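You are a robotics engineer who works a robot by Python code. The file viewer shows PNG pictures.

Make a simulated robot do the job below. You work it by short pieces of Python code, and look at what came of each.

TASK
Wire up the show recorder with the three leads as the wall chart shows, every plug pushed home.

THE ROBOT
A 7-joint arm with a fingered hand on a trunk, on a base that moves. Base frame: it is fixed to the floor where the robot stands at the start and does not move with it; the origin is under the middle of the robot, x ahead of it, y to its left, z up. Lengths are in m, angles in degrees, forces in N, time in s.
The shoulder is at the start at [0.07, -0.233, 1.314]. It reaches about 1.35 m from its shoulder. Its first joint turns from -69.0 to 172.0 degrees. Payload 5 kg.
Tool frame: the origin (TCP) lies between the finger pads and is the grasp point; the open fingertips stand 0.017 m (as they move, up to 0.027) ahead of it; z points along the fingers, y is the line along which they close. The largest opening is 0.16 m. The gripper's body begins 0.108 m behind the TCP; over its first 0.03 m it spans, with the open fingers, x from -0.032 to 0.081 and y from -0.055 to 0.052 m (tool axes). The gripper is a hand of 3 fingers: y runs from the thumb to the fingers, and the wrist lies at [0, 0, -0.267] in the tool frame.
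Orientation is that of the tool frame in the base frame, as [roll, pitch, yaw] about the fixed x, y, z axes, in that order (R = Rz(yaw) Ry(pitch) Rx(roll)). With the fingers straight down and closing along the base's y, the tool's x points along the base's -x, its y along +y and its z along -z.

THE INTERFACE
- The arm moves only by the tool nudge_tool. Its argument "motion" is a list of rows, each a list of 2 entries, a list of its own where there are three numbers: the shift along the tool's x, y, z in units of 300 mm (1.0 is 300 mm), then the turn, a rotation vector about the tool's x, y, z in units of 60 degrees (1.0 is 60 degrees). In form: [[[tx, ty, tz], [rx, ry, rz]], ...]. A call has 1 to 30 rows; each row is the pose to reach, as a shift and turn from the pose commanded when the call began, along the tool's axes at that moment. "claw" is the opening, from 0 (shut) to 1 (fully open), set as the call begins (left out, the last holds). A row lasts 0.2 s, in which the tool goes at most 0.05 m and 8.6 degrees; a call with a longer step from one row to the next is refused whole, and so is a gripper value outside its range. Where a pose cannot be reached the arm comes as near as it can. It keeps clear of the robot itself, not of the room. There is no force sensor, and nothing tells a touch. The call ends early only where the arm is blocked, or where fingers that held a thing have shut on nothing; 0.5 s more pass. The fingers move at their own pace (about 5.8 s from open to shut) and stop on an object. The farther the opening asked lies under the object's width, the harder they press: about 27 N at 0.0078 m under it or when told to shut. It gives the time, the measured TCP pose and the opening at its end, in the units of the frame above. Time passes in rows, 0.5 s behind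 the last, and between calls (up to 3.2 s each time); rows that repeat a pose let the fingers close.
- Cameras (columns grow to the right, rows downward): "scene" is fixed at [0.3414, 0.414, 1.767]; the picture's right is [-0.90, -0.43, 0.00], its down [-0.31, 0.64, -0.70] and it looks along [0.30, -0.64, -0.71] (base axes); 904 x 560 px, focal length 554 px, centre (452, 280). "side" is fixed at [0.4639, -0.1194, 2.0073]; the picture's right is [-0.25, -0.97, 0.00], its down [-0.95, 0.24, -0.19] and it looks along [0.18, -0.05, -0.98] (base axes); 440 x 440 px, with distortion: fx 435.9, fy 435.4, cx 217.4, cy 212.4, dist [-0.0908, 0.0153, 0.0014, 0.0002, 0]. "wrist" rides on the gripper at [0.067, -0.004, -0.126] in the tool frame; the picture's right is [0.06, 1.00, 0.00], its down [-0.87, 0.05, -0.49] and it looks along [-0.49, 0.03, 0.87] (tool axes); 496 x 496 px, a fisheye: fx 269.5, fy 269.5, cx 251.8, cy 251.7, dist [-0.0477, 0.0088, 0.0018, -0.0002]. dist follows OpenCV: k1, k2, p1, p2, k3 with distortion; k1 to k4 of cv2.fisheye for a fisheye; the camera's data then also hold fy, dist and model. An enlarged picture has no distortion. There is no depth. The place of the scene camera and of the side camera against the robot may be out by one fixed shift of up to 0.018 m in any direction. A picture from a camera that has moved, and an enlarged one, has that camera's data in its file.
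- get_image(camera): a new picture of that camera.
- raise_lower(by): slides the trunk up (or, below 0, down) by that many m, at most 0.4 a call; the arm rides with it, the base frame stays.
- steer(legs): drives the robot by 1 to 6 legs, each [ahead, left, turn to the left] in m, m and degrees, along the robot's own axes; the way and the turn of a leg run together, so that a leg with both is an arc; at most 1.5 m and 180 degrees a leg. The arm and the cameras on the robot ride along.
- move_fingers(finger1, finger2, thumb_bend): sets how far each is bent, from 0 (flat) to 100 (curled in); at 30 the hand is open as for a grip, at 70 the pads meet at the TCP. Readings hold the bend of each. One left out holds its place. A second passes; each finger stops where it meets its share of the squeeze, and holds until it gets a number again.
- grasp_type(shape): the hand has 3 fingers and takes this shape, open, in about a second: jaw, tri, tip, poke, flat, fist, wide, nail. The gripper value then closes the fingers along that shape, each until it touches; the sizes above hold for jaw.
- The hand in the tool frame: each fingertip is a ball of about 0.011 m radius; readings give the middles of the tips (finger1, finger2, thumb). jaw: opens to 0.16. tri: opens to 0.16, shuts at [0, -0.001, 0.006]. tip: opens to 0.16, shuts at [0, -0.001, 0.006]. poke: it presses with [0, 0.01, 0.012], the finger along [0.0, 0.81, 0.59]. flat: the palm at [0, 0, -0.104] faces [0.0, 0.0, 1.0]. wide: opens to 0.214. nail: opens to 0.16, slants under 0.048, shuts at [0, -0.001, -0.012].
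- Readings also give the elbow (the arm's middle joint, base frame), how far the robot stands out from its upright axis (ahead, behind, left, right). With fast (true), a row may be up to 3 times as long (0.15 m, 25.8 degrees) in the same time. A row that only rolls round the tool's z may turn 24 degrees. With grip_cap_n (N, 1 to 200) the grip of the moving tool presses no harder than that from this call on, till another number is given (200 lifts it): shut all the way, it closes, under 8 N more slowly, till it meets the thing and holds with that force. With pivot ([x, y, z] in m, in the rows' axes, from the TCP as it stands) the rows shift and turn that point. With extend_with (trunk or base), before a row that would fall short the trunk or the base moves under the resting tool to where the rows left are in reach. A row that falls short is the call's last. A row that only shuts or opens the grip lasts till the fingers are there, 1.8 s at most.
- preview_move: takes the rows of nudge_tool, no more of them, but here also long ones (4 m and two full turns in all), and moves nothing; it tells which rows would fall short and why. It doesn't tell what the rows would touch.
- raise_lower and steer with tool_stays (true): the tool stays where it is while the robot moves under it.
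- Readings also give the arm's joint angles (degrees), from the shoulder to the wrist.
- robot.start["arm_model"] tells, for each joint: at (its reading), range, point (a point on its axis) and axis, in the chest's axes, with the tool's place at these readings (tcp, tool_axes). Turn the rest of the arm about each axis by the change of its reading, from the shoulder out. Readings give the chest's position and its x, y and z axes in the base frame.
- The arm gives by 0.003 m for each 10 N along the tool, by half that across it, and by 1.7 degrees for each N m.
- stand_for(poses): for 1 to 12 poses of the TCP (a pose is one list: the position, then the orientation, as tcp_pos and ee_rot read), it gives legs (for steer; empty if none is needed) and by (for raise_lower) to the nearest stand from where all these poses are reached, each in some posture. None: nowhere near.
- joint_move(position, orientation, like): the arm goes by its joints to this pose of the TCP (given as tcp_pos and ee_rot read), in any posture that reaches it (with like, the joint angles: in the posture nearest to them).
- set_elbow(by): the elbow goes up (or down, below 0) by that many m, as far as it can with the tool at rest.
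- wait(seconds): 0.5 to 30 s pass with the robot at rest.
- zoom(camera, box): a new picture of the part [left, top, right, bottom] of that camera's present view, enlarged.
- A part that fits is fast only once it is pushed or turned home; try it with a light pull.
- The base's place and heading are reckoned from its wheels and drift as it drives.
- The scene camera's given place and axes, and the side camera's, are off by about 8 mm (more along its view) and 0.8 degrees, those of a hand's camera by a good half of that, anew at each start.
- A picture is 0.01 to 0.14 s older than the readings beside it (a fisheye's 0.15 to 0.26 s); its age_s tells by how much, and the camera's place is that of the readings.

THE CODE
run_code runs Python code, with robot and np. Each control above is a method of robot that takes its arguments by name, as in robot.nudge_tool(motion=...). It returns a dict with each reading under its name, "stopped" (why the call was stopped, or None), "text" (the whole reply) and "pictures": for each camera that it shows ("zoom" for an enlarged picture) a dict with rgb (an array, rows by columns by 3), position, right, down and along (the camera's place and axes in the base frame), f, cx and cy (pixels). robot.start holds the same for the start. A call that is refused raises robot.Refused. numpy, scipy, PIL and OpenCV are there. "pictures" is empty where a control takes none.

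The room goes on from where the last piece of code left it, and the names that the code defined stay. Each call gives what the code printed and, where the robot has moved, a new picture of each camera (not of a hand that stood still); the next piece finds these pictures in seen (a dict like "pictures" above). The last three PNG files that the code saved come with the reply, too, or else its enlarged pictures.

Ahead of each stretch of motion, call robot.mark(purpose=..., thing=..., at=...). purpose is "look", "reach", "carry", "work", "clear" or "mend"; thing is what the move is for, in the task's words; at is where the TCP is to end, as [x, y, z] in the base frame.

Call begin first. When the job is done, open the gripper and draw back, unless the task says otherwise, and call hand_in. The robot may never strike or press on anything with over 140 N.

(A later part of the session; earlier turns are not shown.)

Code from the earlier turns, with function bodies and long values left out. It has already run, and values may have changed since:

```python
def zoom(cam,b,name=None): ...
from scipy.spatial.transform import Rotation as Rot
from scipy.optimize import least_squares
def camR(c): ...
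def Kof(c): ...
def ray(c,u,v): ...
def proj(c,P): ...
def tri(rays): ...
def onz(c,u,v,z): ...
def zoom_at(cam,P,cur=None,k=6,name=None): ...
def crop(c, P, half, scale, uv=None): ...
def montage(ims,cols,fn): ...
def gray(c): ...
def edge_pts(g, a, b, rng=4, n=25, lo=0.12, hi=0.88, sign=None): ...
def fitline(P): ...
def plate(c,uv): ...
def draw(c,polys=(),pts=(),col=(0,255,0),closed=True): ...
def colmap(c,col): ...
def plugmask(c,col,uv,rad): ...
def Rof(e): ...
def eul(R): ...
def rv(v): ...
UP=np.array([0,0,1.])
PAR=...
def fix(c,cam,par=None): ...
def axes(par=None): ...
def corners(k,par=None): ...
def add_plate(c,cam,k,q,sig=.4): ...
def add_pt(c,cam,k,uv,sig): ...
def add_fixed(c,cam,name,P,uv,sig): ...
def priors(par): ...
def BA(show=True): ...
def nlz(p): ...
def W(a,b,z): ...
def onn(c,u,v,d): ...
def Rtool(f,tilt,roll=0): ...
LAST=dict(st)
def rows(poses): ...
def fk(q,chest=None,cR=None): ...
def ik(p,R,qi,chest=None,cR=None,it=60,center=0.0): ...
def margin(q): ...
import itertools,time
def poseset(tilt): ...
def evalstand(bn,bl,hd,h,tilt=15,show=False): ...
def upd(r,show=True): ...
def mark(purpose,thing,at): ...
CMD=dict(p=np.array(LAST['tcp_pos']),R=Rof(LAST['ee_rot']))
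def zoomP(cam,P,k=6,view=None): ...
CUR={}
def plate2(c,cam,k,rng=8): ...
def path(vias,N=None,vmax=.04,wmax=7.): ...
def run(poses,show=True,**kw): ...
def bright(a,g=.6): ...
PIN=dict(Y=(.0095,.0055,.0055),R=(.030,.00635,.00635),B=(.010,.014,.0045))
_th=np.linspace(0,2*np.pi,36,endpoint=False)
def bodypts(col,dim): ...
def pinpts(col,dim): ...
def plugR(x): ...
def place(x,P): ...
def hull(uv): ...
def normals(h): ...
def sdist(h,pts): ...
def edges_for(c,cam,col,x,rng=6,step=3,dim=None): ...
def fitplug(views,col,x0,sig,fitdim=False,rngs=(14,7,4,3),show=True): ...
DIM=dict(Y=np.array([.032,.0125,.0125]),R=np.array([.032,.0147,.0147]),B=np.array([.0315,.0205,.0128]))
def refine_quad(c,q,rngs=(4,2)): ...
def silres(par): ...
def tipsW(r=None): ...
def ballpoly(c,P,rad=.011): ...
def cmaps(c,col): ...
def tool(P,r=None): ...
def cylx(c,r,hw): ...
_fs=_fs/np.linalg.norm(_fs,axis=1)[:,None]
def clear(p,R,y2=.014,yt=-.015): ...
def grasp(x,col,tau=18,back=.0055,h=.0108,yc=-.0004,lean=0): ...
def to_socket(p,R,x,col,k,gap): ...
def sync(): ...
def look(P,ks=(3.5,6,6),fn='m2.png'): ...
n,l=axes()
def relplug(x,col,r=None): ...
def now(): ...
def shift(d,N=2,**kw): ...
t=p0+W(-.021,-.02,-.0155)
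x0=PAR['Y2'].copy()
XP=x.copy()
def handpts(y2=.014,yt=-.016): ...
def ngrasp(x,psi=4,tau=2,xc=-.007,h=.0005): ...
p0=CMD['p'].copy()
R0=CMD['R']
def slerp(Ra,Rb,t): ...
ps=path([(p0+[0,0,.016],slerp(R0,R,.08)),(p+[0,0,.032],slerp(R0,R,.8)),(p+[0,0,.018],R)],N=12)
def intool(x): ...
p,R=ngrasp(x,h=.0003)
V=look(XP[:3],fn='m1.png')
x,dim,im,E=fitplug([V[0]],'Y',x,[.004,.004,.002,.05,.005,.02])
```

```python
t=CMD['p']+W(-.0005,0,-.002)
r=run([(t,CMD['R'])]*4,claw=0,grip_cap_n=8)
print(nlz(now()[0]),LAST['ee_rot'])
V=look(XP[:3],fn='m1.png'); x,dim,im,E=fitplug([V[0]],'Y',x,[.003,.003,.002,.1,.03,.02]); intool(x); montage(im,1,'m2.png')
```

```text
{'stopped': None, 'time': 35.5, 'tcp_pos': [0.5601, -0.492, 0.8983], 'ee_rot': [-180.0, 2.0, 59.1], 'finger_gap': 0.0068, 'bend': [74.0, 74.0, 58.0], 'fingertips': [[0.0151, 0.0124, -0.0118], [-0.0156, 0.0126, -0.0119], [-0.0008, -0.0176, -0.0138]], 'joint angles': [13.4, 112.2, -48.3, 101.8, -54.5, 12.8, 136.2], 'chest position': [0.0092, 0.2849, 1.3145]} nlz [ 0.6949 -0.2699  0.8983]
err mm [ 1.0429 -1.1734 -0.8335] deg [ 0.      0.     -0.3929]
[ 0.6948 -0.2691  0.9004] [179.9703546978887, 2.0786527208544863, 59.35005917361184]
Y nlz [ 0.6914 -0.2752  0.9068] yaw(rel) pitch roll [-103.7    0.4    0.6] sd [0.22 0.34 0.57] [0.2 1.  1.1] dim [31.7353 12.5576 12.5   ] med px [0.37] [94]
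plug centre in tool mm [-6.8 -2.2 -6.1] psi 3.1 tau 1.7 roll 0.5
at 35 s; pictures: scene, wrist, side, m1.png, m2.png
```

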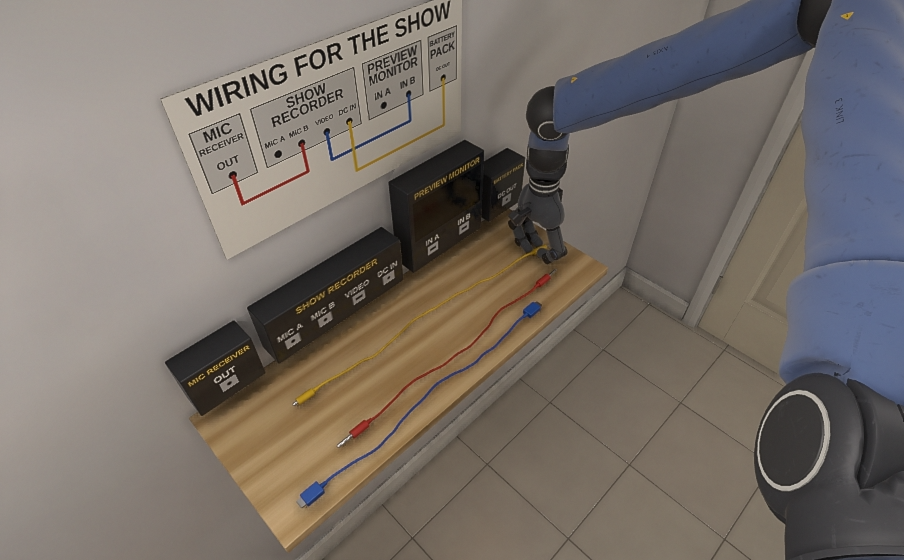

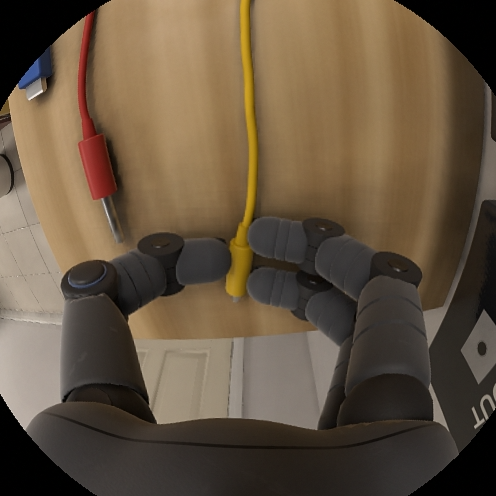

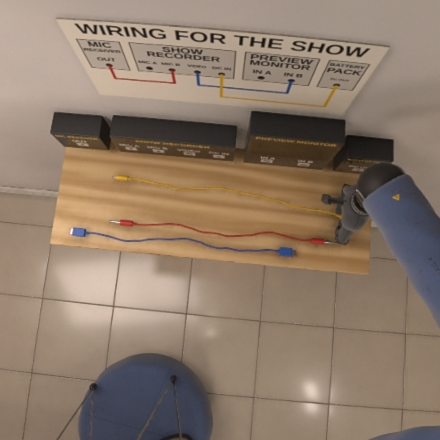

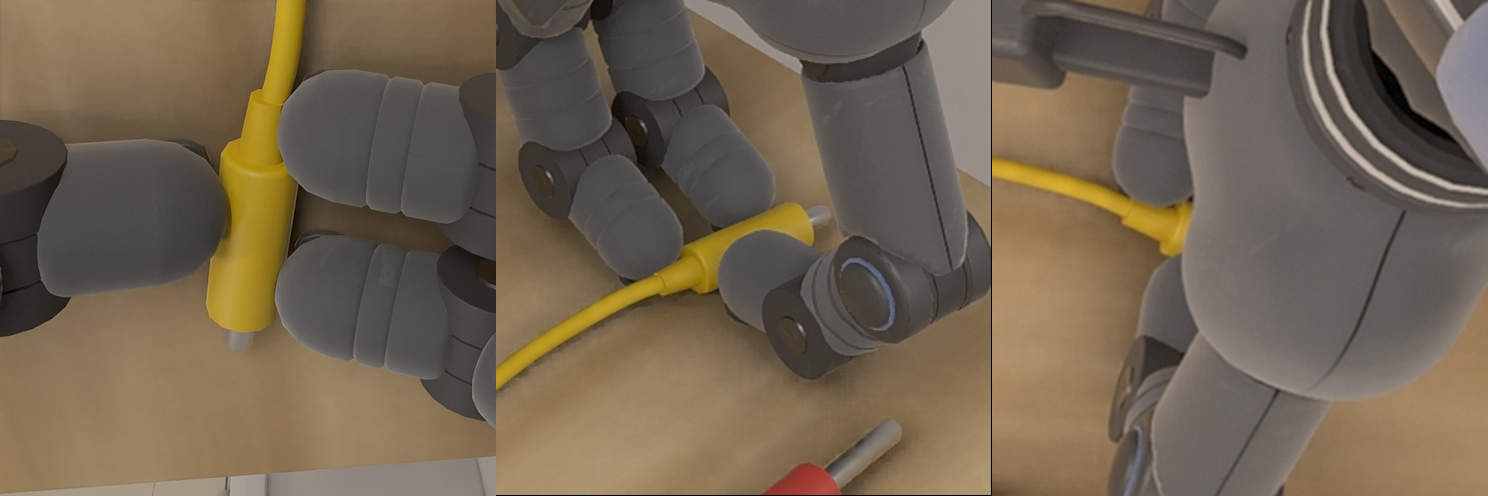

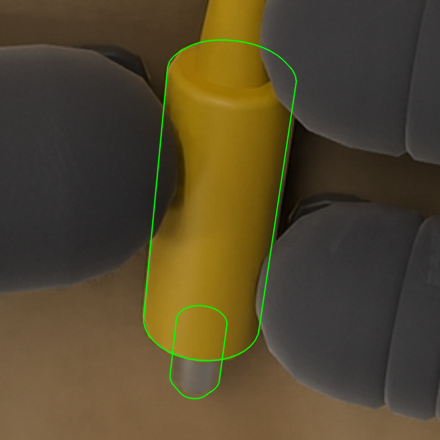

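```python
HELD={}
def hold(x):
    R=Rof(LAST['ee_rot']); HELD.update(c=tool(x[:3]),R=R.T@plugR(x))
def heldx():
    R=Rof(LAST['ee_rot']); e=Rot.from_matrix(R@HELD['R']).as_euler('ZYX'); return np.r_[np.array(LAST['tcp_pos'])+R@HELD['c'],e[0],-e[1],e[2]]
hold(x); mark('carry','yellow lead plug',PAR['DCOUT']-.045*n)
r=shift([0,0,.02],N=4,claw=0,grip_cap_n=18)
now(); x=heldx(); V=look(x[:3],fn='m1.png'); x,dim,im,E=fitplug([V[0]],'Y',x,[.003,.003,.002,.1,.05,.02]); intool(x); montage(im,1,'m2.png')
```

```text
{'stopped': None, 'time': 36.8, 'tcp_pos': [0.5585, -0.49, 0.9177], 'ee_rot': [-179.9, 2.2, 59.3], 'finger_gap': 0.0036, 'bend': [74.0, 74.0, 59.0], 'fingertips': [[0.0154, 0.0114, -0.0125], [-0.0147, 0.0123, -0.0103], [-0.0002, -0.0153, -0.0122]], 'joint angles': [14.1, 113.6, -47.9, 102.6, -55.3, 13.8, 136.4], 'chest position': [0.0091, 0.285, 1.3145]} nlz [ 0.6927 -0.2686  0.9177]
err mm [-1.1462  0.1562 -1.4335] deg [-0.1213  0.1878 -0.1966]
Y nlz [ 0.6891 -0.2756  0.9232] yaw(rel) pitch roll [-104.8    3.6    0.5] sd [0.2  0.34 0.6 ] [0.2 1.3 1.2] dim [31.7353 12.5576 12.5   ] med px [0.23] [73]
plug centre in tool mm [-7.5 -1.5 -2.6] psi 4.2 tau -1.5 roll 0.3
at 37 s; pictures: scene, wrist, side, m1.png, m2.png
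```

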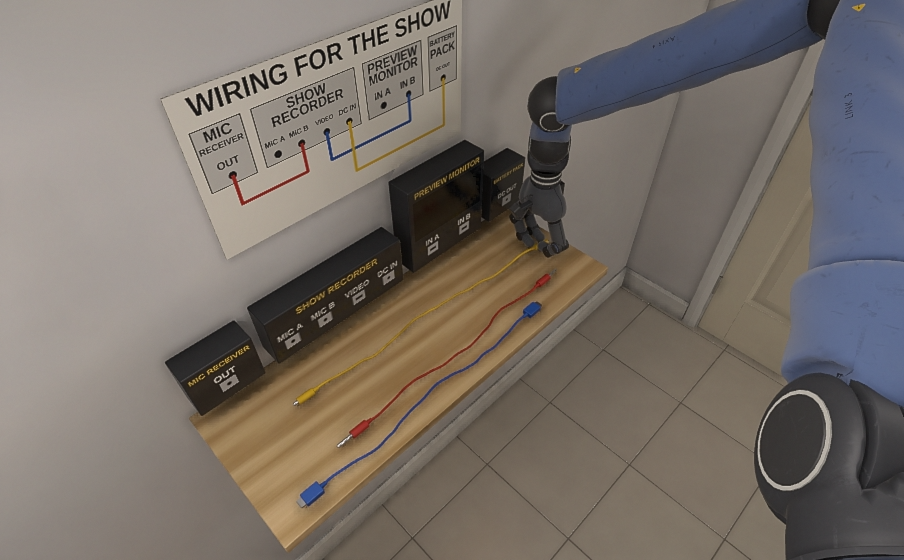

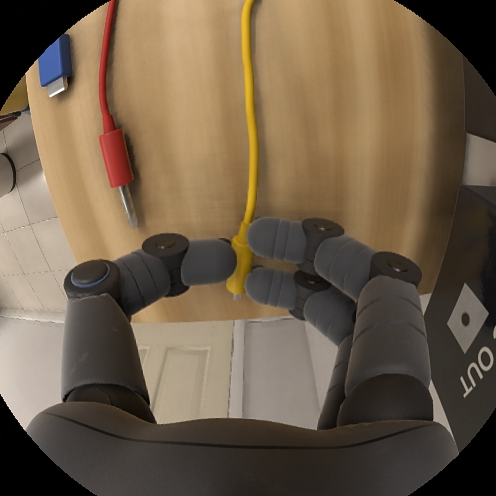

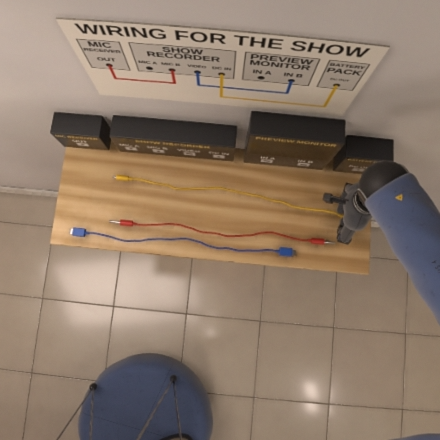

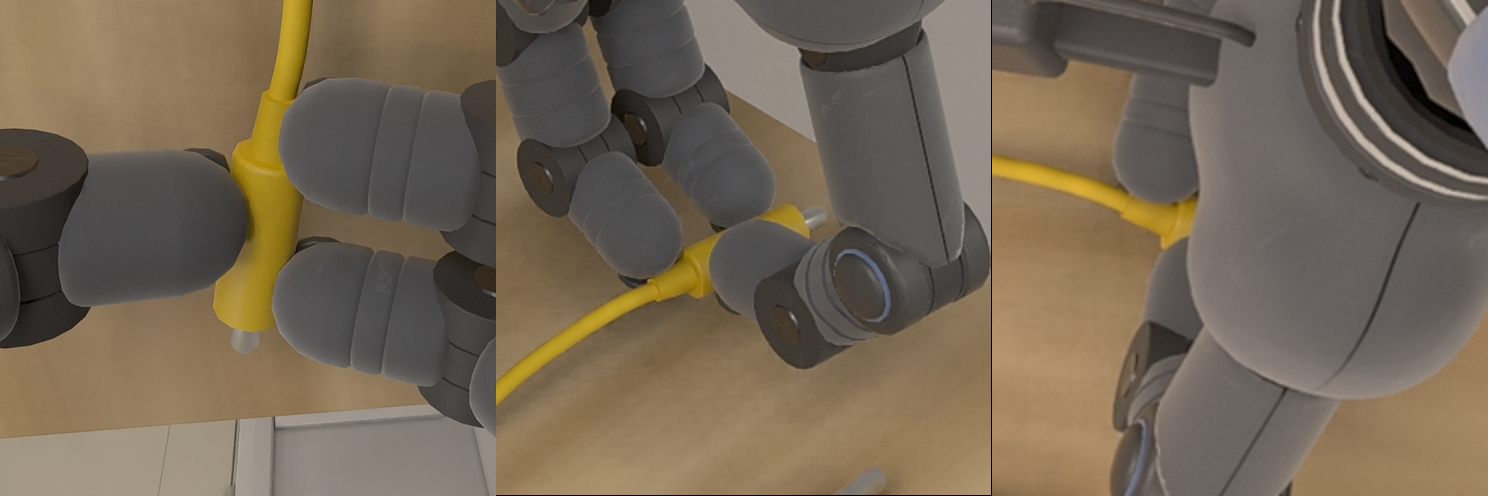

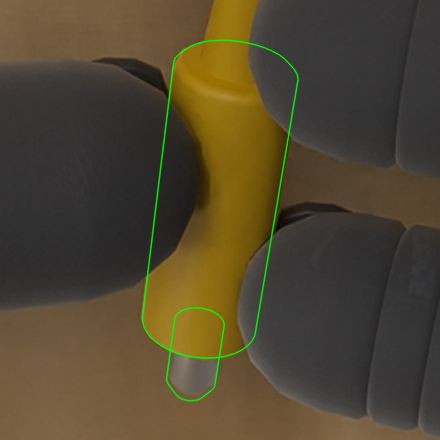

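```python
def boxes():
    D=nlz(PAR['INB'])[0]; z0=.953
    return [((D,.340,z0),(1,.457,1.053)),((D,.027,z0),(1,.314,1.061)),((D,-.198,z0),(1,.001,1.150)),((D,-.332,z0),(1,-.222,1.072)),((D+.047,-2,0),(2,2,3))]
def gapto(p,R,y2=.013,yt=-.016):
    best=(1,'')
    for k,P in handpts(y2,yt).items():
        q=nlz(P@R.T+p)
        for lo,hi in boxes():
            d=np.maximum(np.array(lo)-q,q-np.array(hi)); s=np.where(d.max(1)<0,d.max(1),np.linalg.norm(np.maximum(d,0),axis=1)).min()
            if s<best[0]: best=(s,k)
    return round(float(best[0])*1000,1),best[1]
def check(ps,y2=.013,yt=-.016):
    print(len(ps),'rows; min gap',min(gapto(p,R,y2,yt)+(i,) for i,(p,R) in enumerate(ps)),robot.preview_move(motion=rows(ps[::-(-len(ps)//29)]+[ps[-1]]))['text'].split('\n')[0])
hold(x); sync(); p,R=to_socket(CMD['p'],CMD['R'],x,'Y','DCOUT',.018); a=nlz(CMD['p']); b=nlz(p); print(a,b)
ps=path([(W(.705,b[1],.965),slerp(CMD['R'],R,.55)),(p,R)],vmax=.015,wmax=6.5); check(ps)
r=run(ps)
def camfit(c,cam,k,q):
    """shift the camera (not its turn) so that the plate of socket k lies where it is seen"""
    fc=fix(c,cam); pr=proj(fc,corners(k))
    def res(d):
        f=dict(fc); f['position']=fc['position']+d; return np.r_[np.ravel(proj(f,corners(k))-q)/.5,d/.001]
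    d=least_squares(res,np.zeros(3),x_scale=.001,loss='soft_l1').x; o=dict(c); o['position']=np.array(c['position'])+d; return o,d
now(); x=heldx(); V=look(x[:3]+.015*n,fn='m1.png')
```

```text
[ 0.692  -0.2686  0.9204] [ 0.7577 -0.2789  0.983 ]
22 rows; min gap (14.1, 'f2m', 8) every row is in reach
{'stopped': None, 'time': 41.8, 'tcp_pos': [0.6196, -0.5251, 0.9802], 'ee_rot': [179.7, -1.5, 163.9], 'finger_gap': 0.0022, 'bend': [74.0, 74.0, 60.0], 'fingertips': [[0.0149, 0.0102, -0.0117], [-0.0147, 0.0123, -0.0103], [-0.0002, -0.0153, -0.0122]], 'joint angles': [-8.9, 124.0, -38.5, 94.0, -40.4, 31.1, 35.5], 'chest position': [0.0106, 0.2845, 1.3134]} nlz [ 0.7622 -0.2806  0.9802]
err mm [ 4.476  -1.7071 -2.7587] deg [ 0.0393 -0.0126 -0.2146]
at 42 s; pictures: scene, wrist, side, m1.png
```

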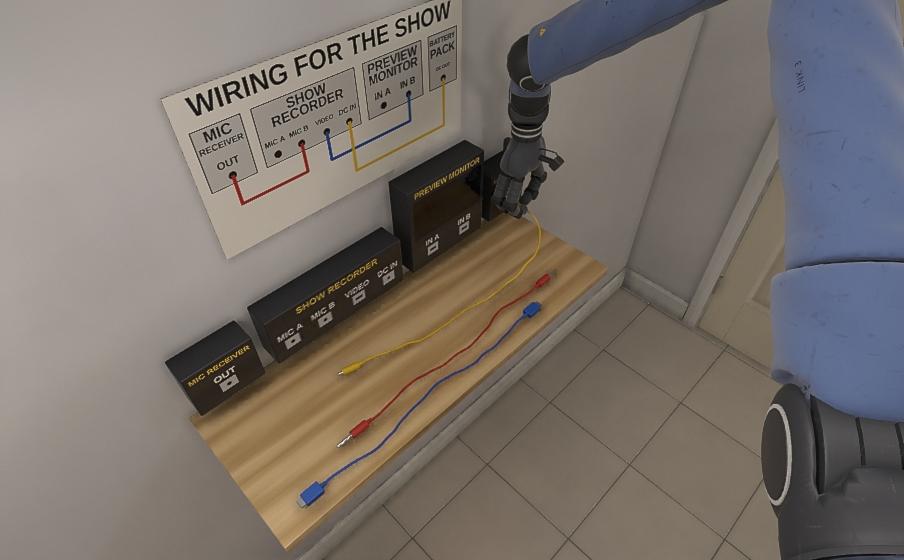

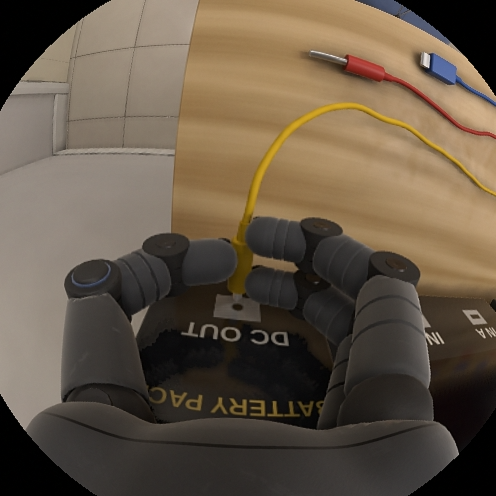

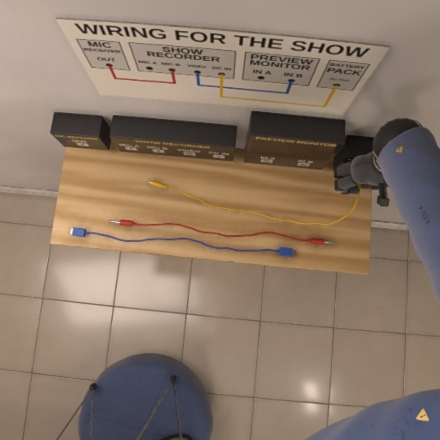

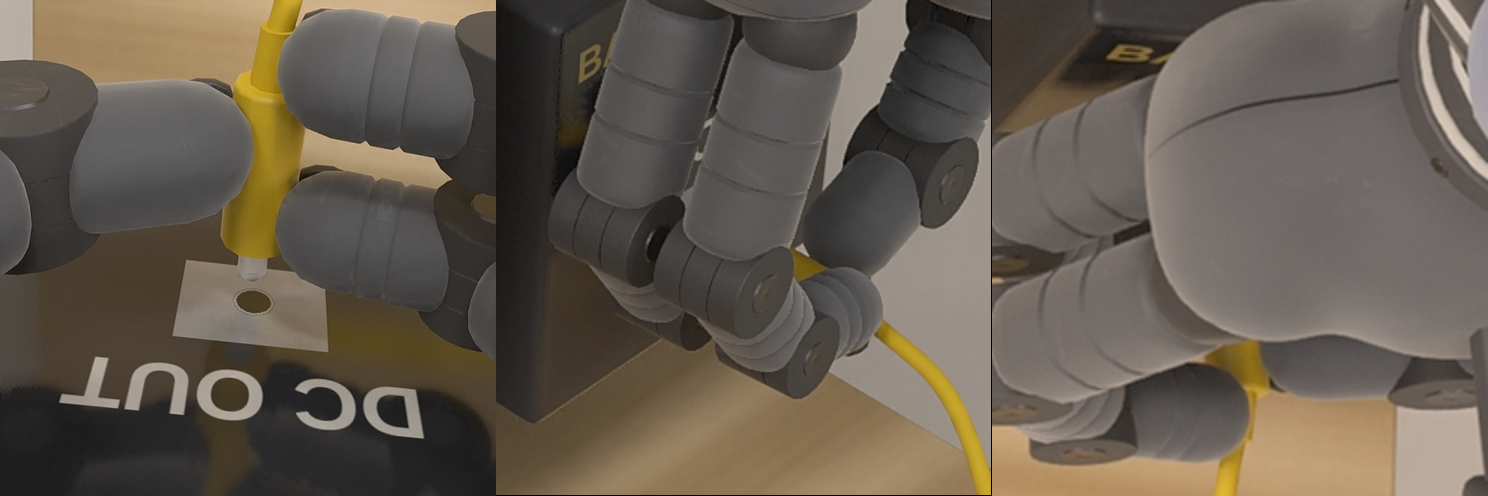

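```python
_edges_for=edges_for
def fingermask(c,cam,pts):
    fc=fix(c,cam); keep=np.ones(len(pts),bool); R=Rof(LAST['ee_rot'])
    for t,rad,sg in zip(tipsW(),(.0108,.0108,.0128),(1,1,-1)):
        h=hull(np.r_[ballpoly(fc,t,rad),ballpoly(fc,t+R@np.array([0,sg*.024,-.009]),rad+.001)]); keep&=sdist(h,pts)>0
    return keep
MASK=True
def edges_for(c,cam,col,x,rng=6,step=3,dim=None):
    e=_edges_for(c,cam,col,x,rng,step,dim)
    return e[fingermask(c,cam,e)] if MASK and len(e) else e
def platefit(c,cam,k,sig=.0012):
    """offset d of the camera for which the plate outline fits"""
    g=gray(c); d=np.zeros(3); fc0=fix(c,cam)
    def cam_(d): f=dict(fc0); f['position']=fc0['position']+d; return f
    for rg in(14,6,3,2):
        q=proj(cam_(d),corners(k)); E=[]
        for i in range(4):
            a,b=q[i],q[(i+1)%4]; t=b-a; nr=np.array([t[1],-t[0]]); sg=-1 if nr@(a-q.mean(0))>0 else 1
            e=edge_pts(g,a,b,rg,n=40,lo=.05,hi=.95,sign=sg); keep=fingermask(c,cam,e)
            if HELD.get('col'): keep&=sdist(hull(proj(fc0,place(heldx(),np.r_[bodypts(HELD['col'],DIM[HELD['col']]),pinpts(HELD['col'],DIM[HELD['col']])]))),e)>4
            E.append(e[keep])
        def res(d):
            q=proj(cam_(d),corners(k)); nr=normals(q)
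            return np.concatenate([(E[i]-q[i])@nr[i] for i in range(4)]+[d/sig])
        s=least_squares(res,d,x_scale=.001,loss='cauchy',f_scale=max(rg/4,.6)); d=s.x
    print('plate',k,'cam offset mm',np.round(nlz(d)*1000,2),'med px',round(float(np.median(np.abs(s.fun))),2),[len(e) for e in E])
    return d
def aim(k,sig=(.001,.001,.001,.05,.04,.03),fn='m1.png',k_=5):
    col=HELD['col']; now(); x=heldx(); n,l=axes()
    c=zoomP('wrist',.62*x[:3]+.38*PAR[k]+[0,0,.002],k=k_)
    x,dim,im,E=fitplug([(c,'wrist')],col,x,sig,rngs=(10,5,3)); intool(x); hold(x)
    d=platefit(c,'wrist',k); xw=x.copy(); xw[:3]+=d
    tip=place(xw,np.array([DIM[col][0]/2+PIN[col][0],0,0])); face=place(xw,np.array([DIM[col][0]/2,0,0]))
    print('tip - socket (n,l,z) mm',np.round(nlz(tip-PAR[k])*1000,2),'face',np.round(nlz(face-PAR[k])*1000,2))
    fc=fix(c,'wrist'); fc['position']=fc['position']+d; cc=crop(fc,None,248,2,uv=(248,248)); cc['rgb']=bright(cc['rgb'],.7)
    montage([cc['rgb'],draw(cc,[hull(proj(cc,place(xw,bodypts(col,dim)))),hull(proj(cc,place(xw,pinpts(col,dim)))),proj(cc,corners(k))],[proj(cc,PAR[k])])['rgb']],2,fn)
    AIM.update(c=c,d=d,x=x,xw=xw,tip=tip,face=face); return xw
AIM={}; HELD['col']='Y'
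xw=aim('DCOUT')
montage([bright(draw(cc,[hull(proj(cc,place(xw,bodypts('Y',DIM['Y']))))])['rgb']) for cc in [crop(fix(*V[1]),xw[:3],80,3),crop(fix(*V[2]),xw[:3],80,3)]],2,'m2.png')
```

```text
Y nlz [ 0.7683 -0.2817  0.9853] yaw(rel) pitch roll [ 1.5 -0.2  0.4] sd [0.28 0.08 0.5 ] [0.2 1.  1.7] dim [31.7353 12.5576 12.5   ] med px [0.3] [79]
plug centre in tool mm [-7.1 -1.5 -3.2] psi 2.6 tau -1.4 roll 0.2
plate DCOUT cam offset mm [ 0.53  0.1  -1.  ] med px 0.07 [40, 40, 19, 33]
tip - socket (n,l,z) mm [-5.03 -1.12 -1.07] face [-14.53  -1.37  -1.03]
at 42 s; pictures: m1.png, m2.png
```

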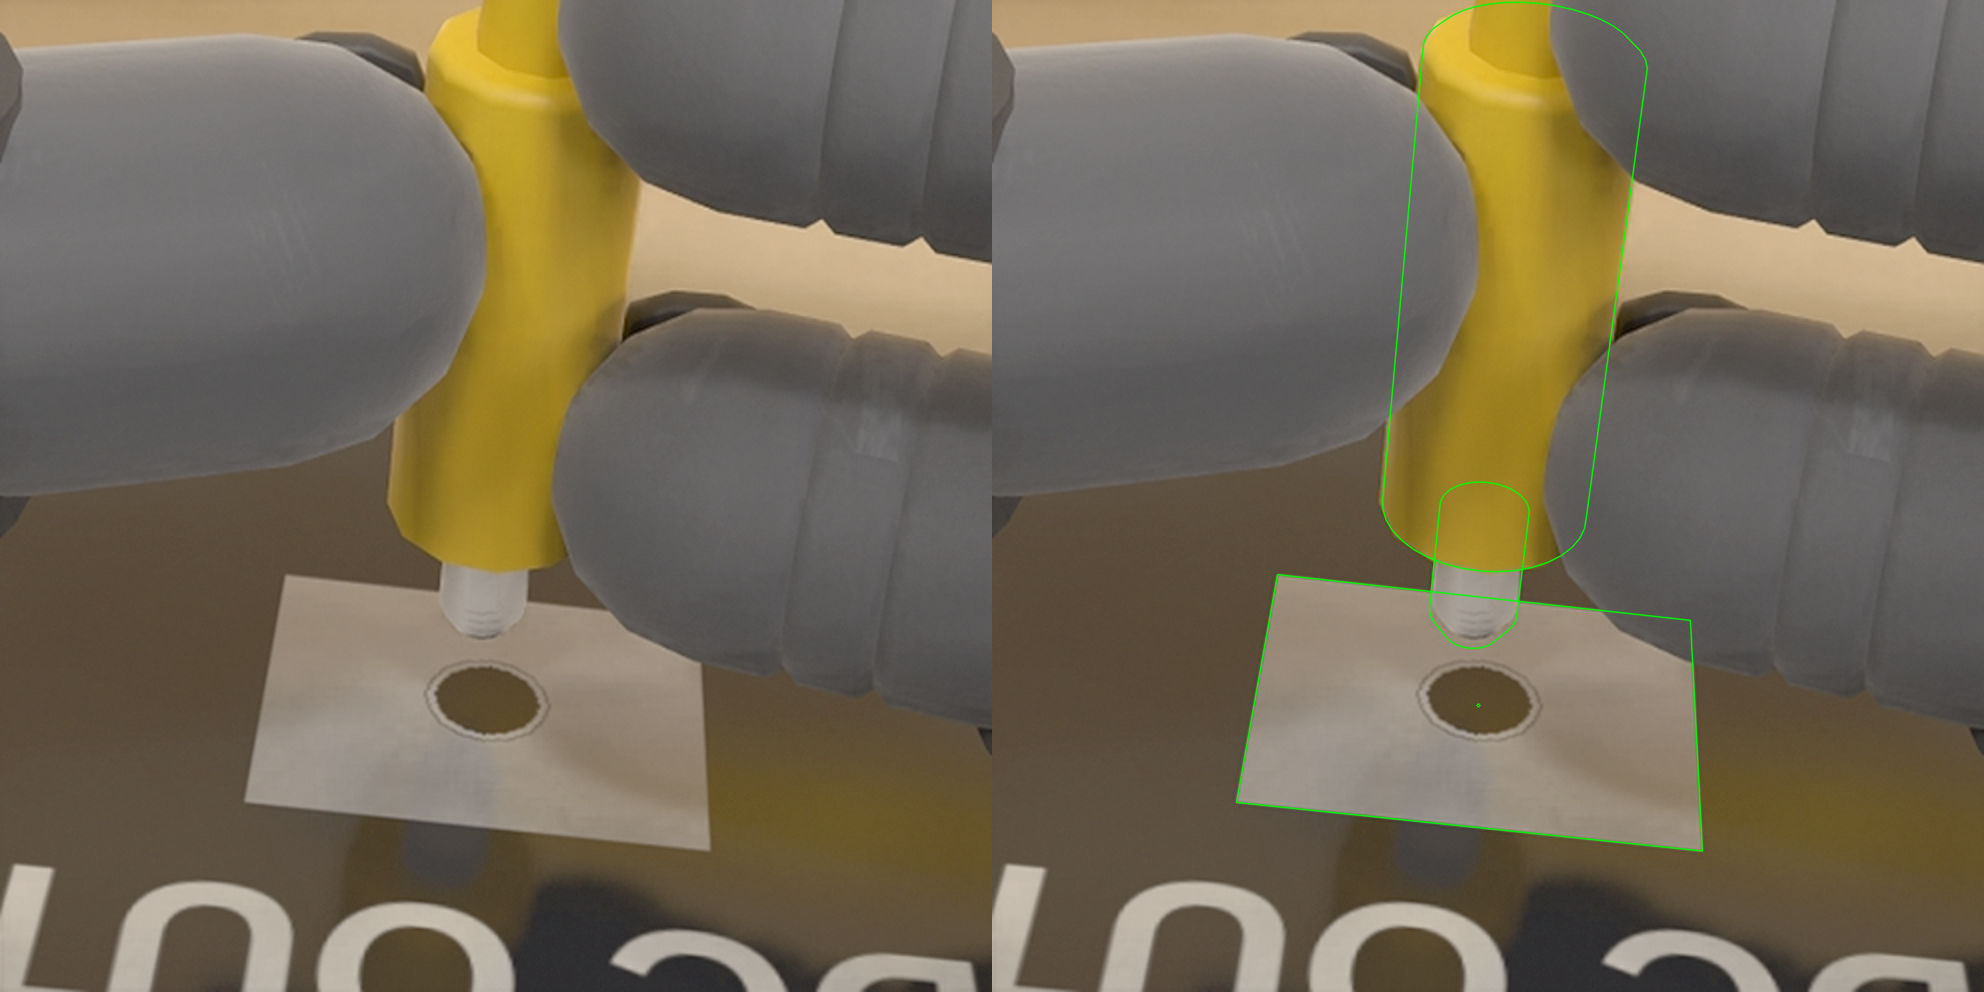

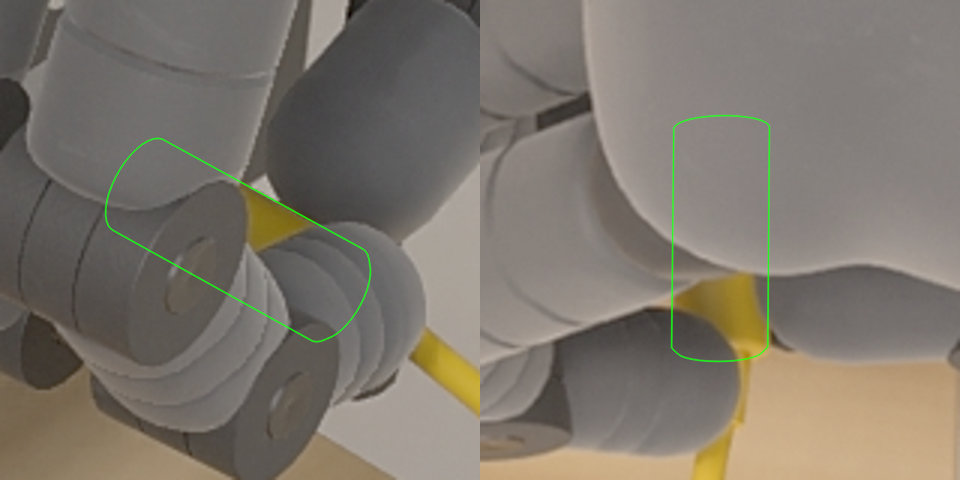

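```python
def advance(k,tipn,dz=0,dl=0,N=3,rot=1.,gain=1.,**kw):
    """move so that the pin's tip comes onto the socket's axis at depth tipn, plug square"""
    n,l=axes(); xw=AIM['xw']; Rp=plugR(xw if HELD['col']=='B' else np.r_[xw[:5],0]); T=np.c_[n,l,UP]@Rp.T
    arm=Rof(LAST['ee_rot']).T@(AIM['tip']-AIM['d']-np.array(LAST['tcp_pos'])); e=nlz(PAR[k]-AIM['tip'])*[1,gain,gain]+[tipn,dl,dz]
    t0=CMD['p']+CMD['R']@arm; ps=[]
    for i in range(1,N+1):
        a=min(1,i/max(1,min(2,N-1))); R=slerp(CMD['R'],T@CMD['R'],a*rot); ps.append((t0+W(e[0]*i/N,e[1]*a,e[2]*a)-R@arm,R))
    return run(ps,**kw)
mark('work','yellow lead plug into DC OUT',PAR['DCOUT']-.023*n)
r=advance('DCOUT',-.0008,dz=.0002)
xw=aim('DCOUT')
```

```text
{'stopped': None, 'time': 42.8, 'tcp_pos': [0.6228, -0.5235, 0.9833], 'ee_rot': [179.8, -1.6, 162.9], 'finger_gap': 0.0022, 'bend': [74.0, 74.0, 60.0], 'fingertips': [[0.0149, 0.0102, -0.0117], [-0.0147, 0.0123, -0.0103], [-0.0002, -0.0153, -0.0122]], 'joint angles': [-9.2, 123.8, -37.8, 93.6, -40.9, 31.3, 36.5], 'chest position': [0.0107, 0.2846, 1.3134]} nlz [ 0.7646 -0.278   0.9833]
err mm [ 2.6681 -1.0917 -0.798 ] deg [0.053  0.3321 0.316 ]
Y nlz [ 0.7713 -0.2807  0.9867] yaw(rel) pitch roll [ 0.5 -0.7  0.2] sd [0.27 0.08 0.49] [0.2 1.  1.7] dim [31.7353 12.5576 12.5   ] med px [0.3] [86]
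plug centre in tool mm [-7.  -1.5 -3.3] psi 2.5 tau -0.9 roll 0.1
plate DCOUT cam offset mm [ 0.22  0.8  -0.61] med px 0.06 [40, 40, 11, 24]
tip - socket (n,l,z) mm [-2.38  0.18  0.44] face [-11.88   0.1    0.56]
at 43 s; pictures: scene, wrist, side, m1.png
```

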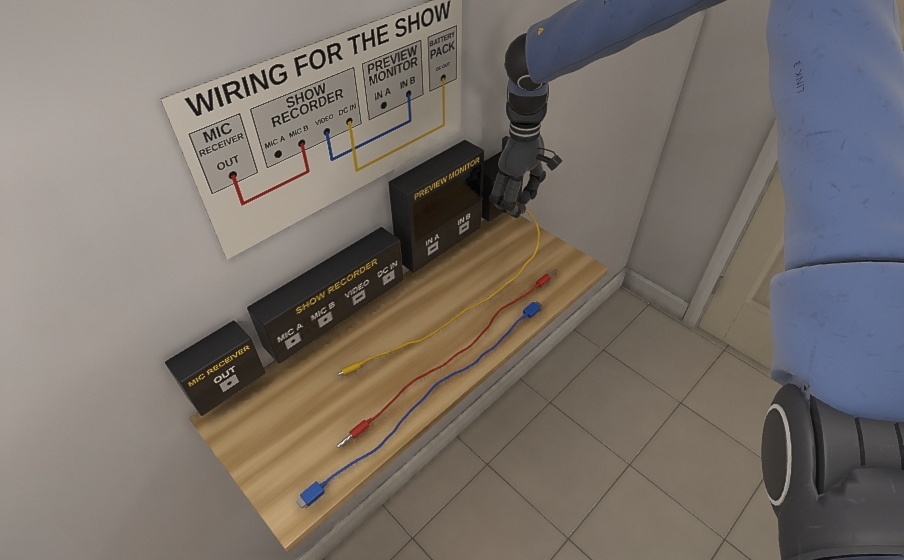

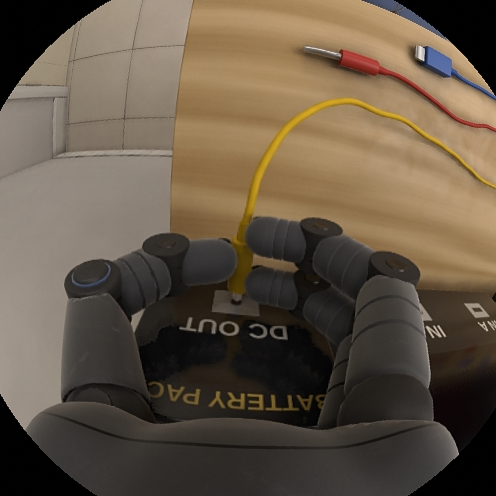

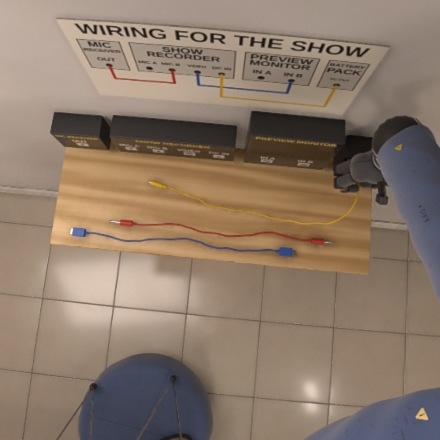

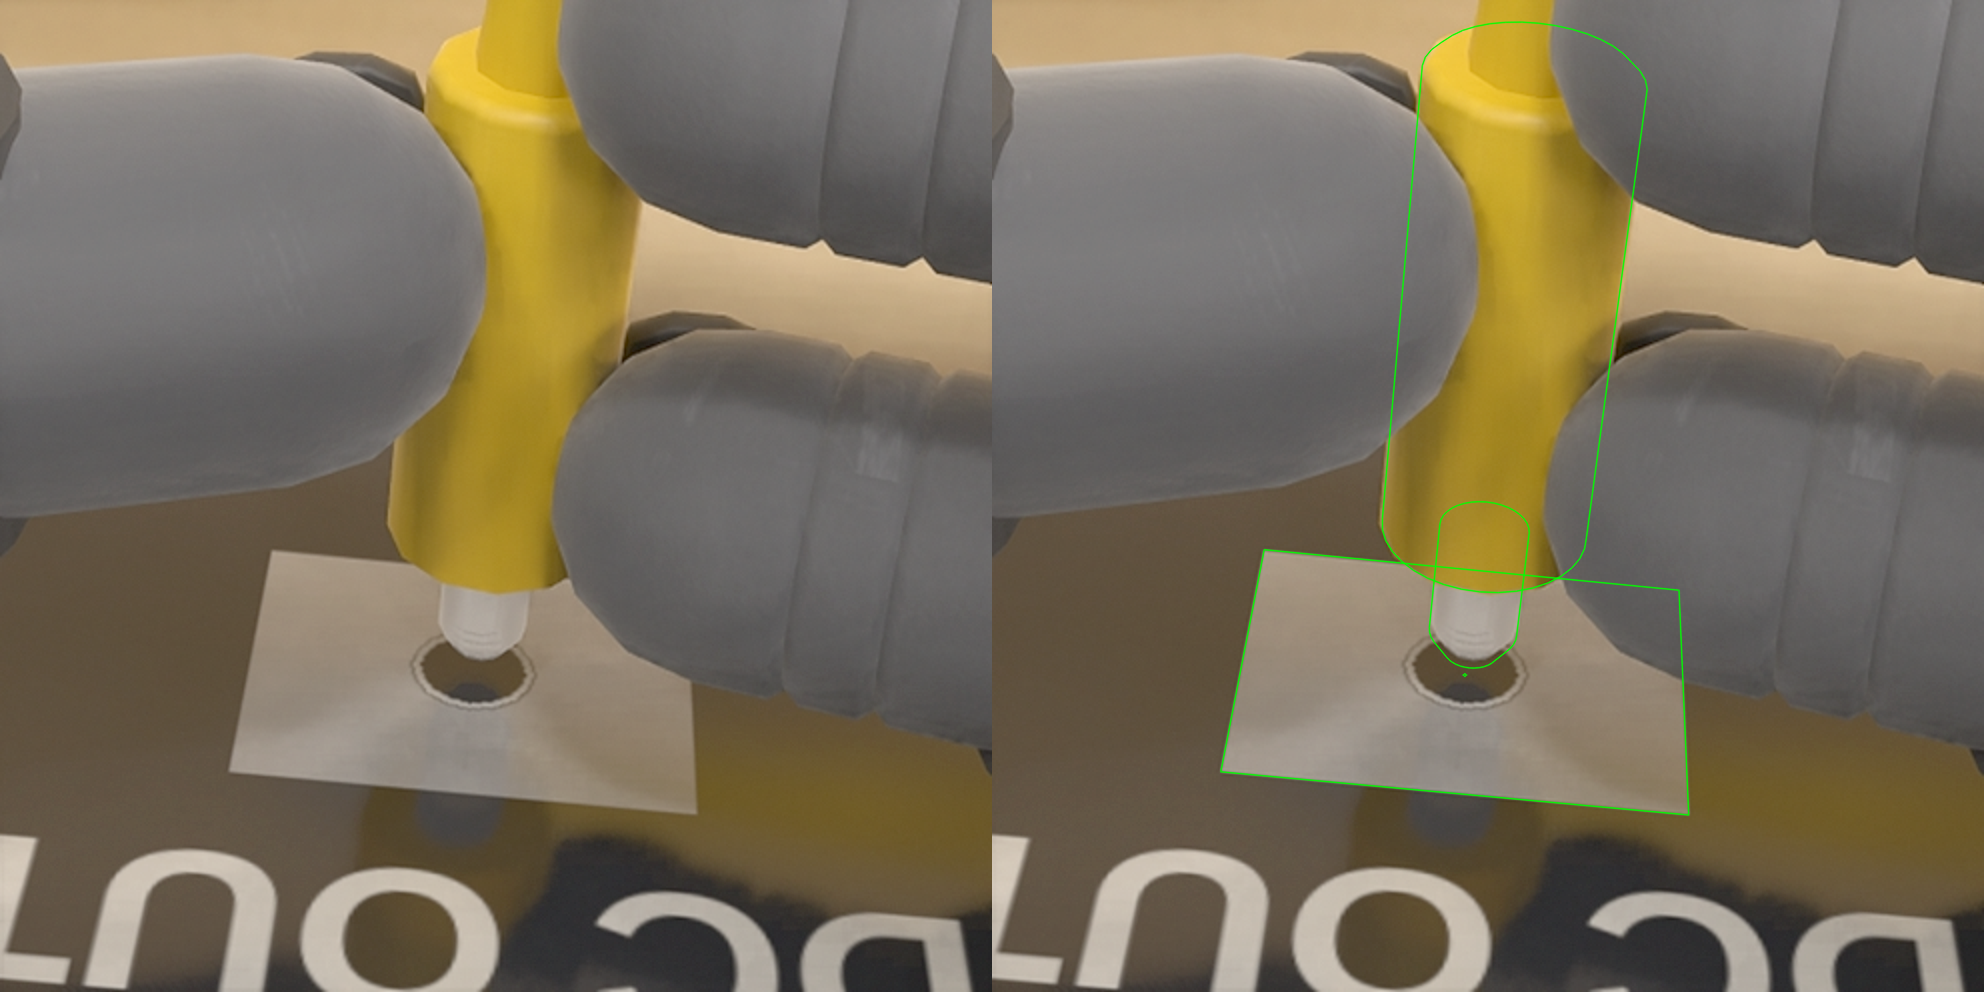

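```python
r=advance('DCOUT',.006,dz=.0002,N=4,rot=0,gain=.5)
xw=aim('DCOUT')
```

```text
{'stopped': None, 'time': 43.8, 'tcp_pos': [0.6289, -0.5265, 0.9813], 'ee_rot': [179.8, -1.6, 162.8], 'finger_gap': 0.0021, 'bend': [74.0, 74.0, 60.0], 'fingertips': [[0.0149, 0.0102, -0.0117], [-0.0147, 0.0123, -0.0103], [-0.0002, -0.0153, -0.0122]], 'joint angles': [-10.3, 123.5, -36.7, 92.5, -41.3, 31.8, 36.3], 'chest position': [0.0098, 0.2843, 1.313]} nlz [ 0.7714 -0.2787  0.9813]
err mm [ 1.0431 -1.7266 -2.778 ] deg [0.0533 0.332  0.216 ]
Y nlz [ 0.7783 -0.2804  0.9846] yaw(rel) pitch roll [0.8 0.5 0. ] sd [0.27 0.08 0.49] [0.2 1.1 1.7] dim [31.7353 12.5576 12.5   ] med px [0.32] [83]
plug centre in tool mm [-7.2 -1.4 -2.9] psi 2.1 tau -2.2 roll -0.1
plate DCOUT cam offset mm [-1.42  0.44  0.56] med px 0.04 [40, 37, 4, 11]
tip - socket (n,l,z) mm [3.01 0.24 0.11] face [-6.49  0.11  0.02]
at 44 s; pictures: scene, wrist, side, m1.png
```

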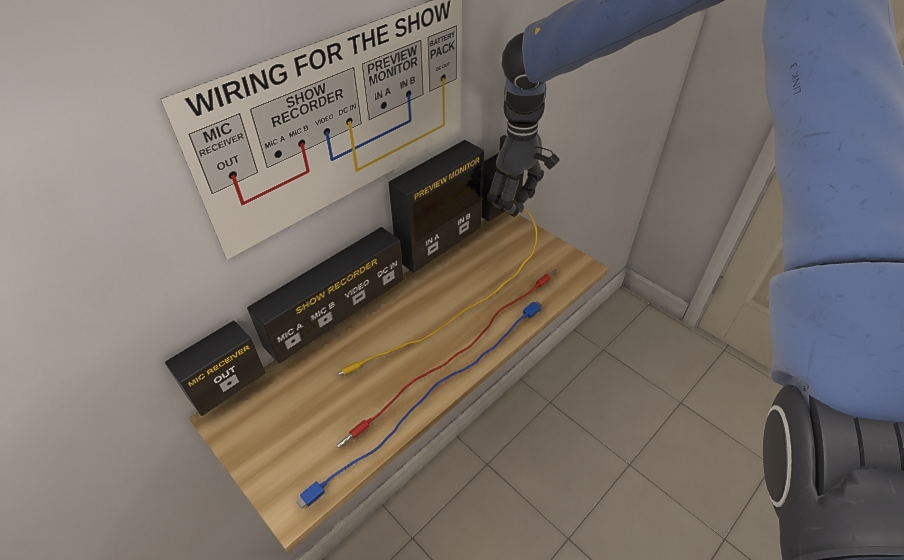

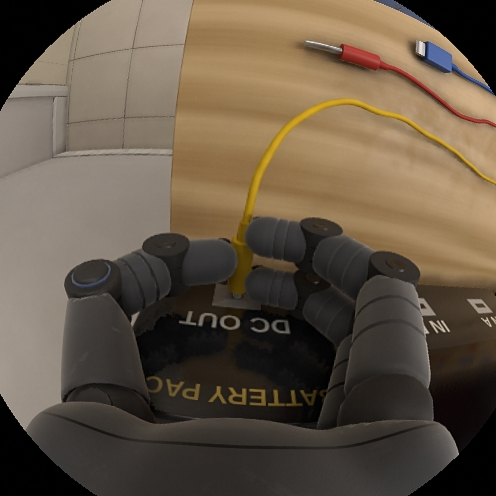

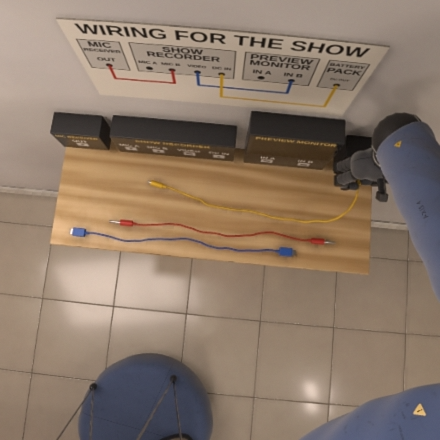

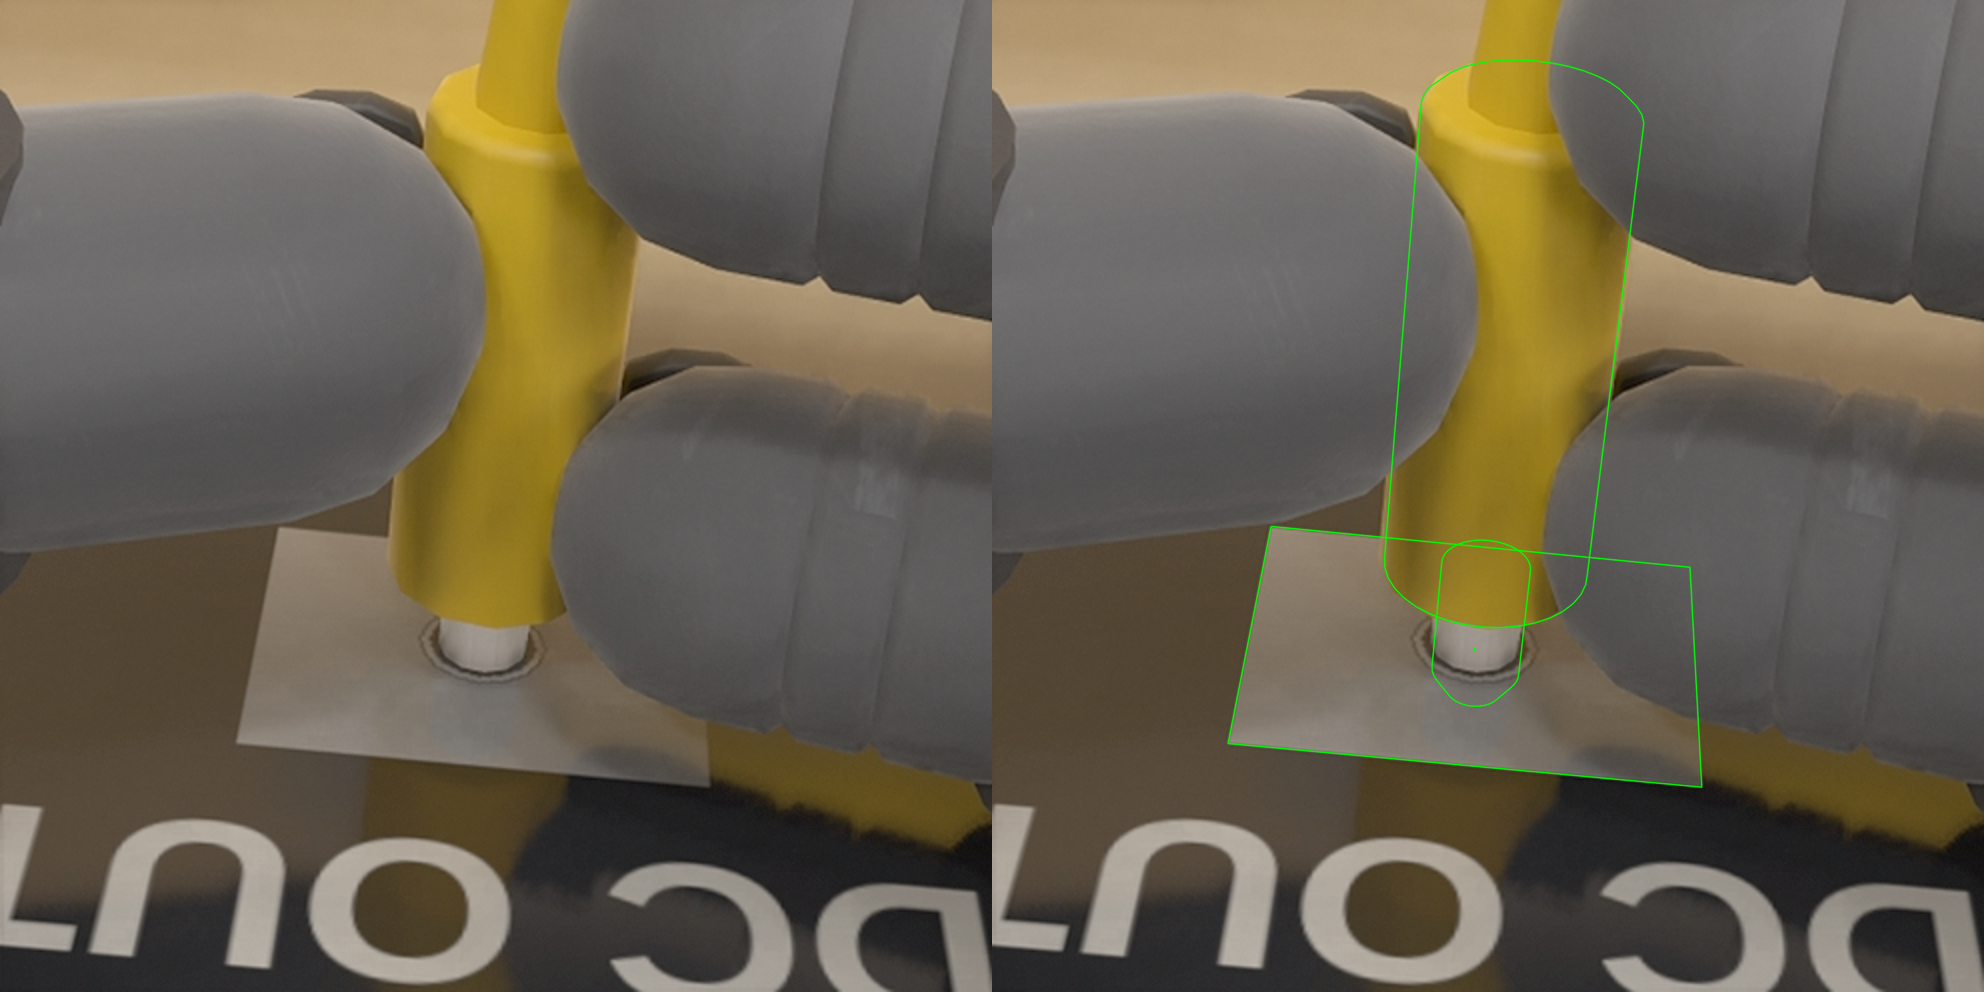

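```python
r=advance('DCOUT',.0105,N=4,rot=0,gain=0)
xw=aim('DCOUT')
```

```text
{'stopped': None, 'time': 44.9, 'tcp_pos': [0.6328, -0.5269, 0.9808], 'ee_rot': [179.7, -0.5, 163.0], 'finger_gap': 0.002, 'bend': [74.0, 74.0, 60.0], 'fingertips': [[0.0149, 0.0102, -0.0117], [-0.0147, 0.0123, -0.0103], [-0.0002, -0.0153, -0.0122]], 'joint angles': [-10.0, 123.1, -36.6, 92.3, -40.8, 30.9, 36.2], 'chest position': [0.0086, 0.2846, 1.3138]} nlz [ 0.7752 -0.2778  0.9808]
err mm [-2.649  -0.7641 -3.278 ] deg [-0.1772 -0.7482  0.414 ]
Y nlz [ 0.7826 -0.2793  0.9828] yaw(rel) pitch roll [2.2 7.1 0.3] sd [0.34 0.08 0.61] [0.3 2.  1.7] dim [31.7353 12.5576 12.5   ] med px [0.47] [77]
plug centre in tool mm [-7.6 -1.3 -1.5] psi 0.9 tau -7.7 roll 0.0
plate DCOUT cam offset mm [ 0.14 -0.55  0.08] med px 0.14 [32, 23, 0, 0]
tip - socket (n,l,z) mm [8.7  0.93 0.77] face [-0.72  0.57 -0.41]
at 45 s; pictures: scene, wrist, side, m1.png
```

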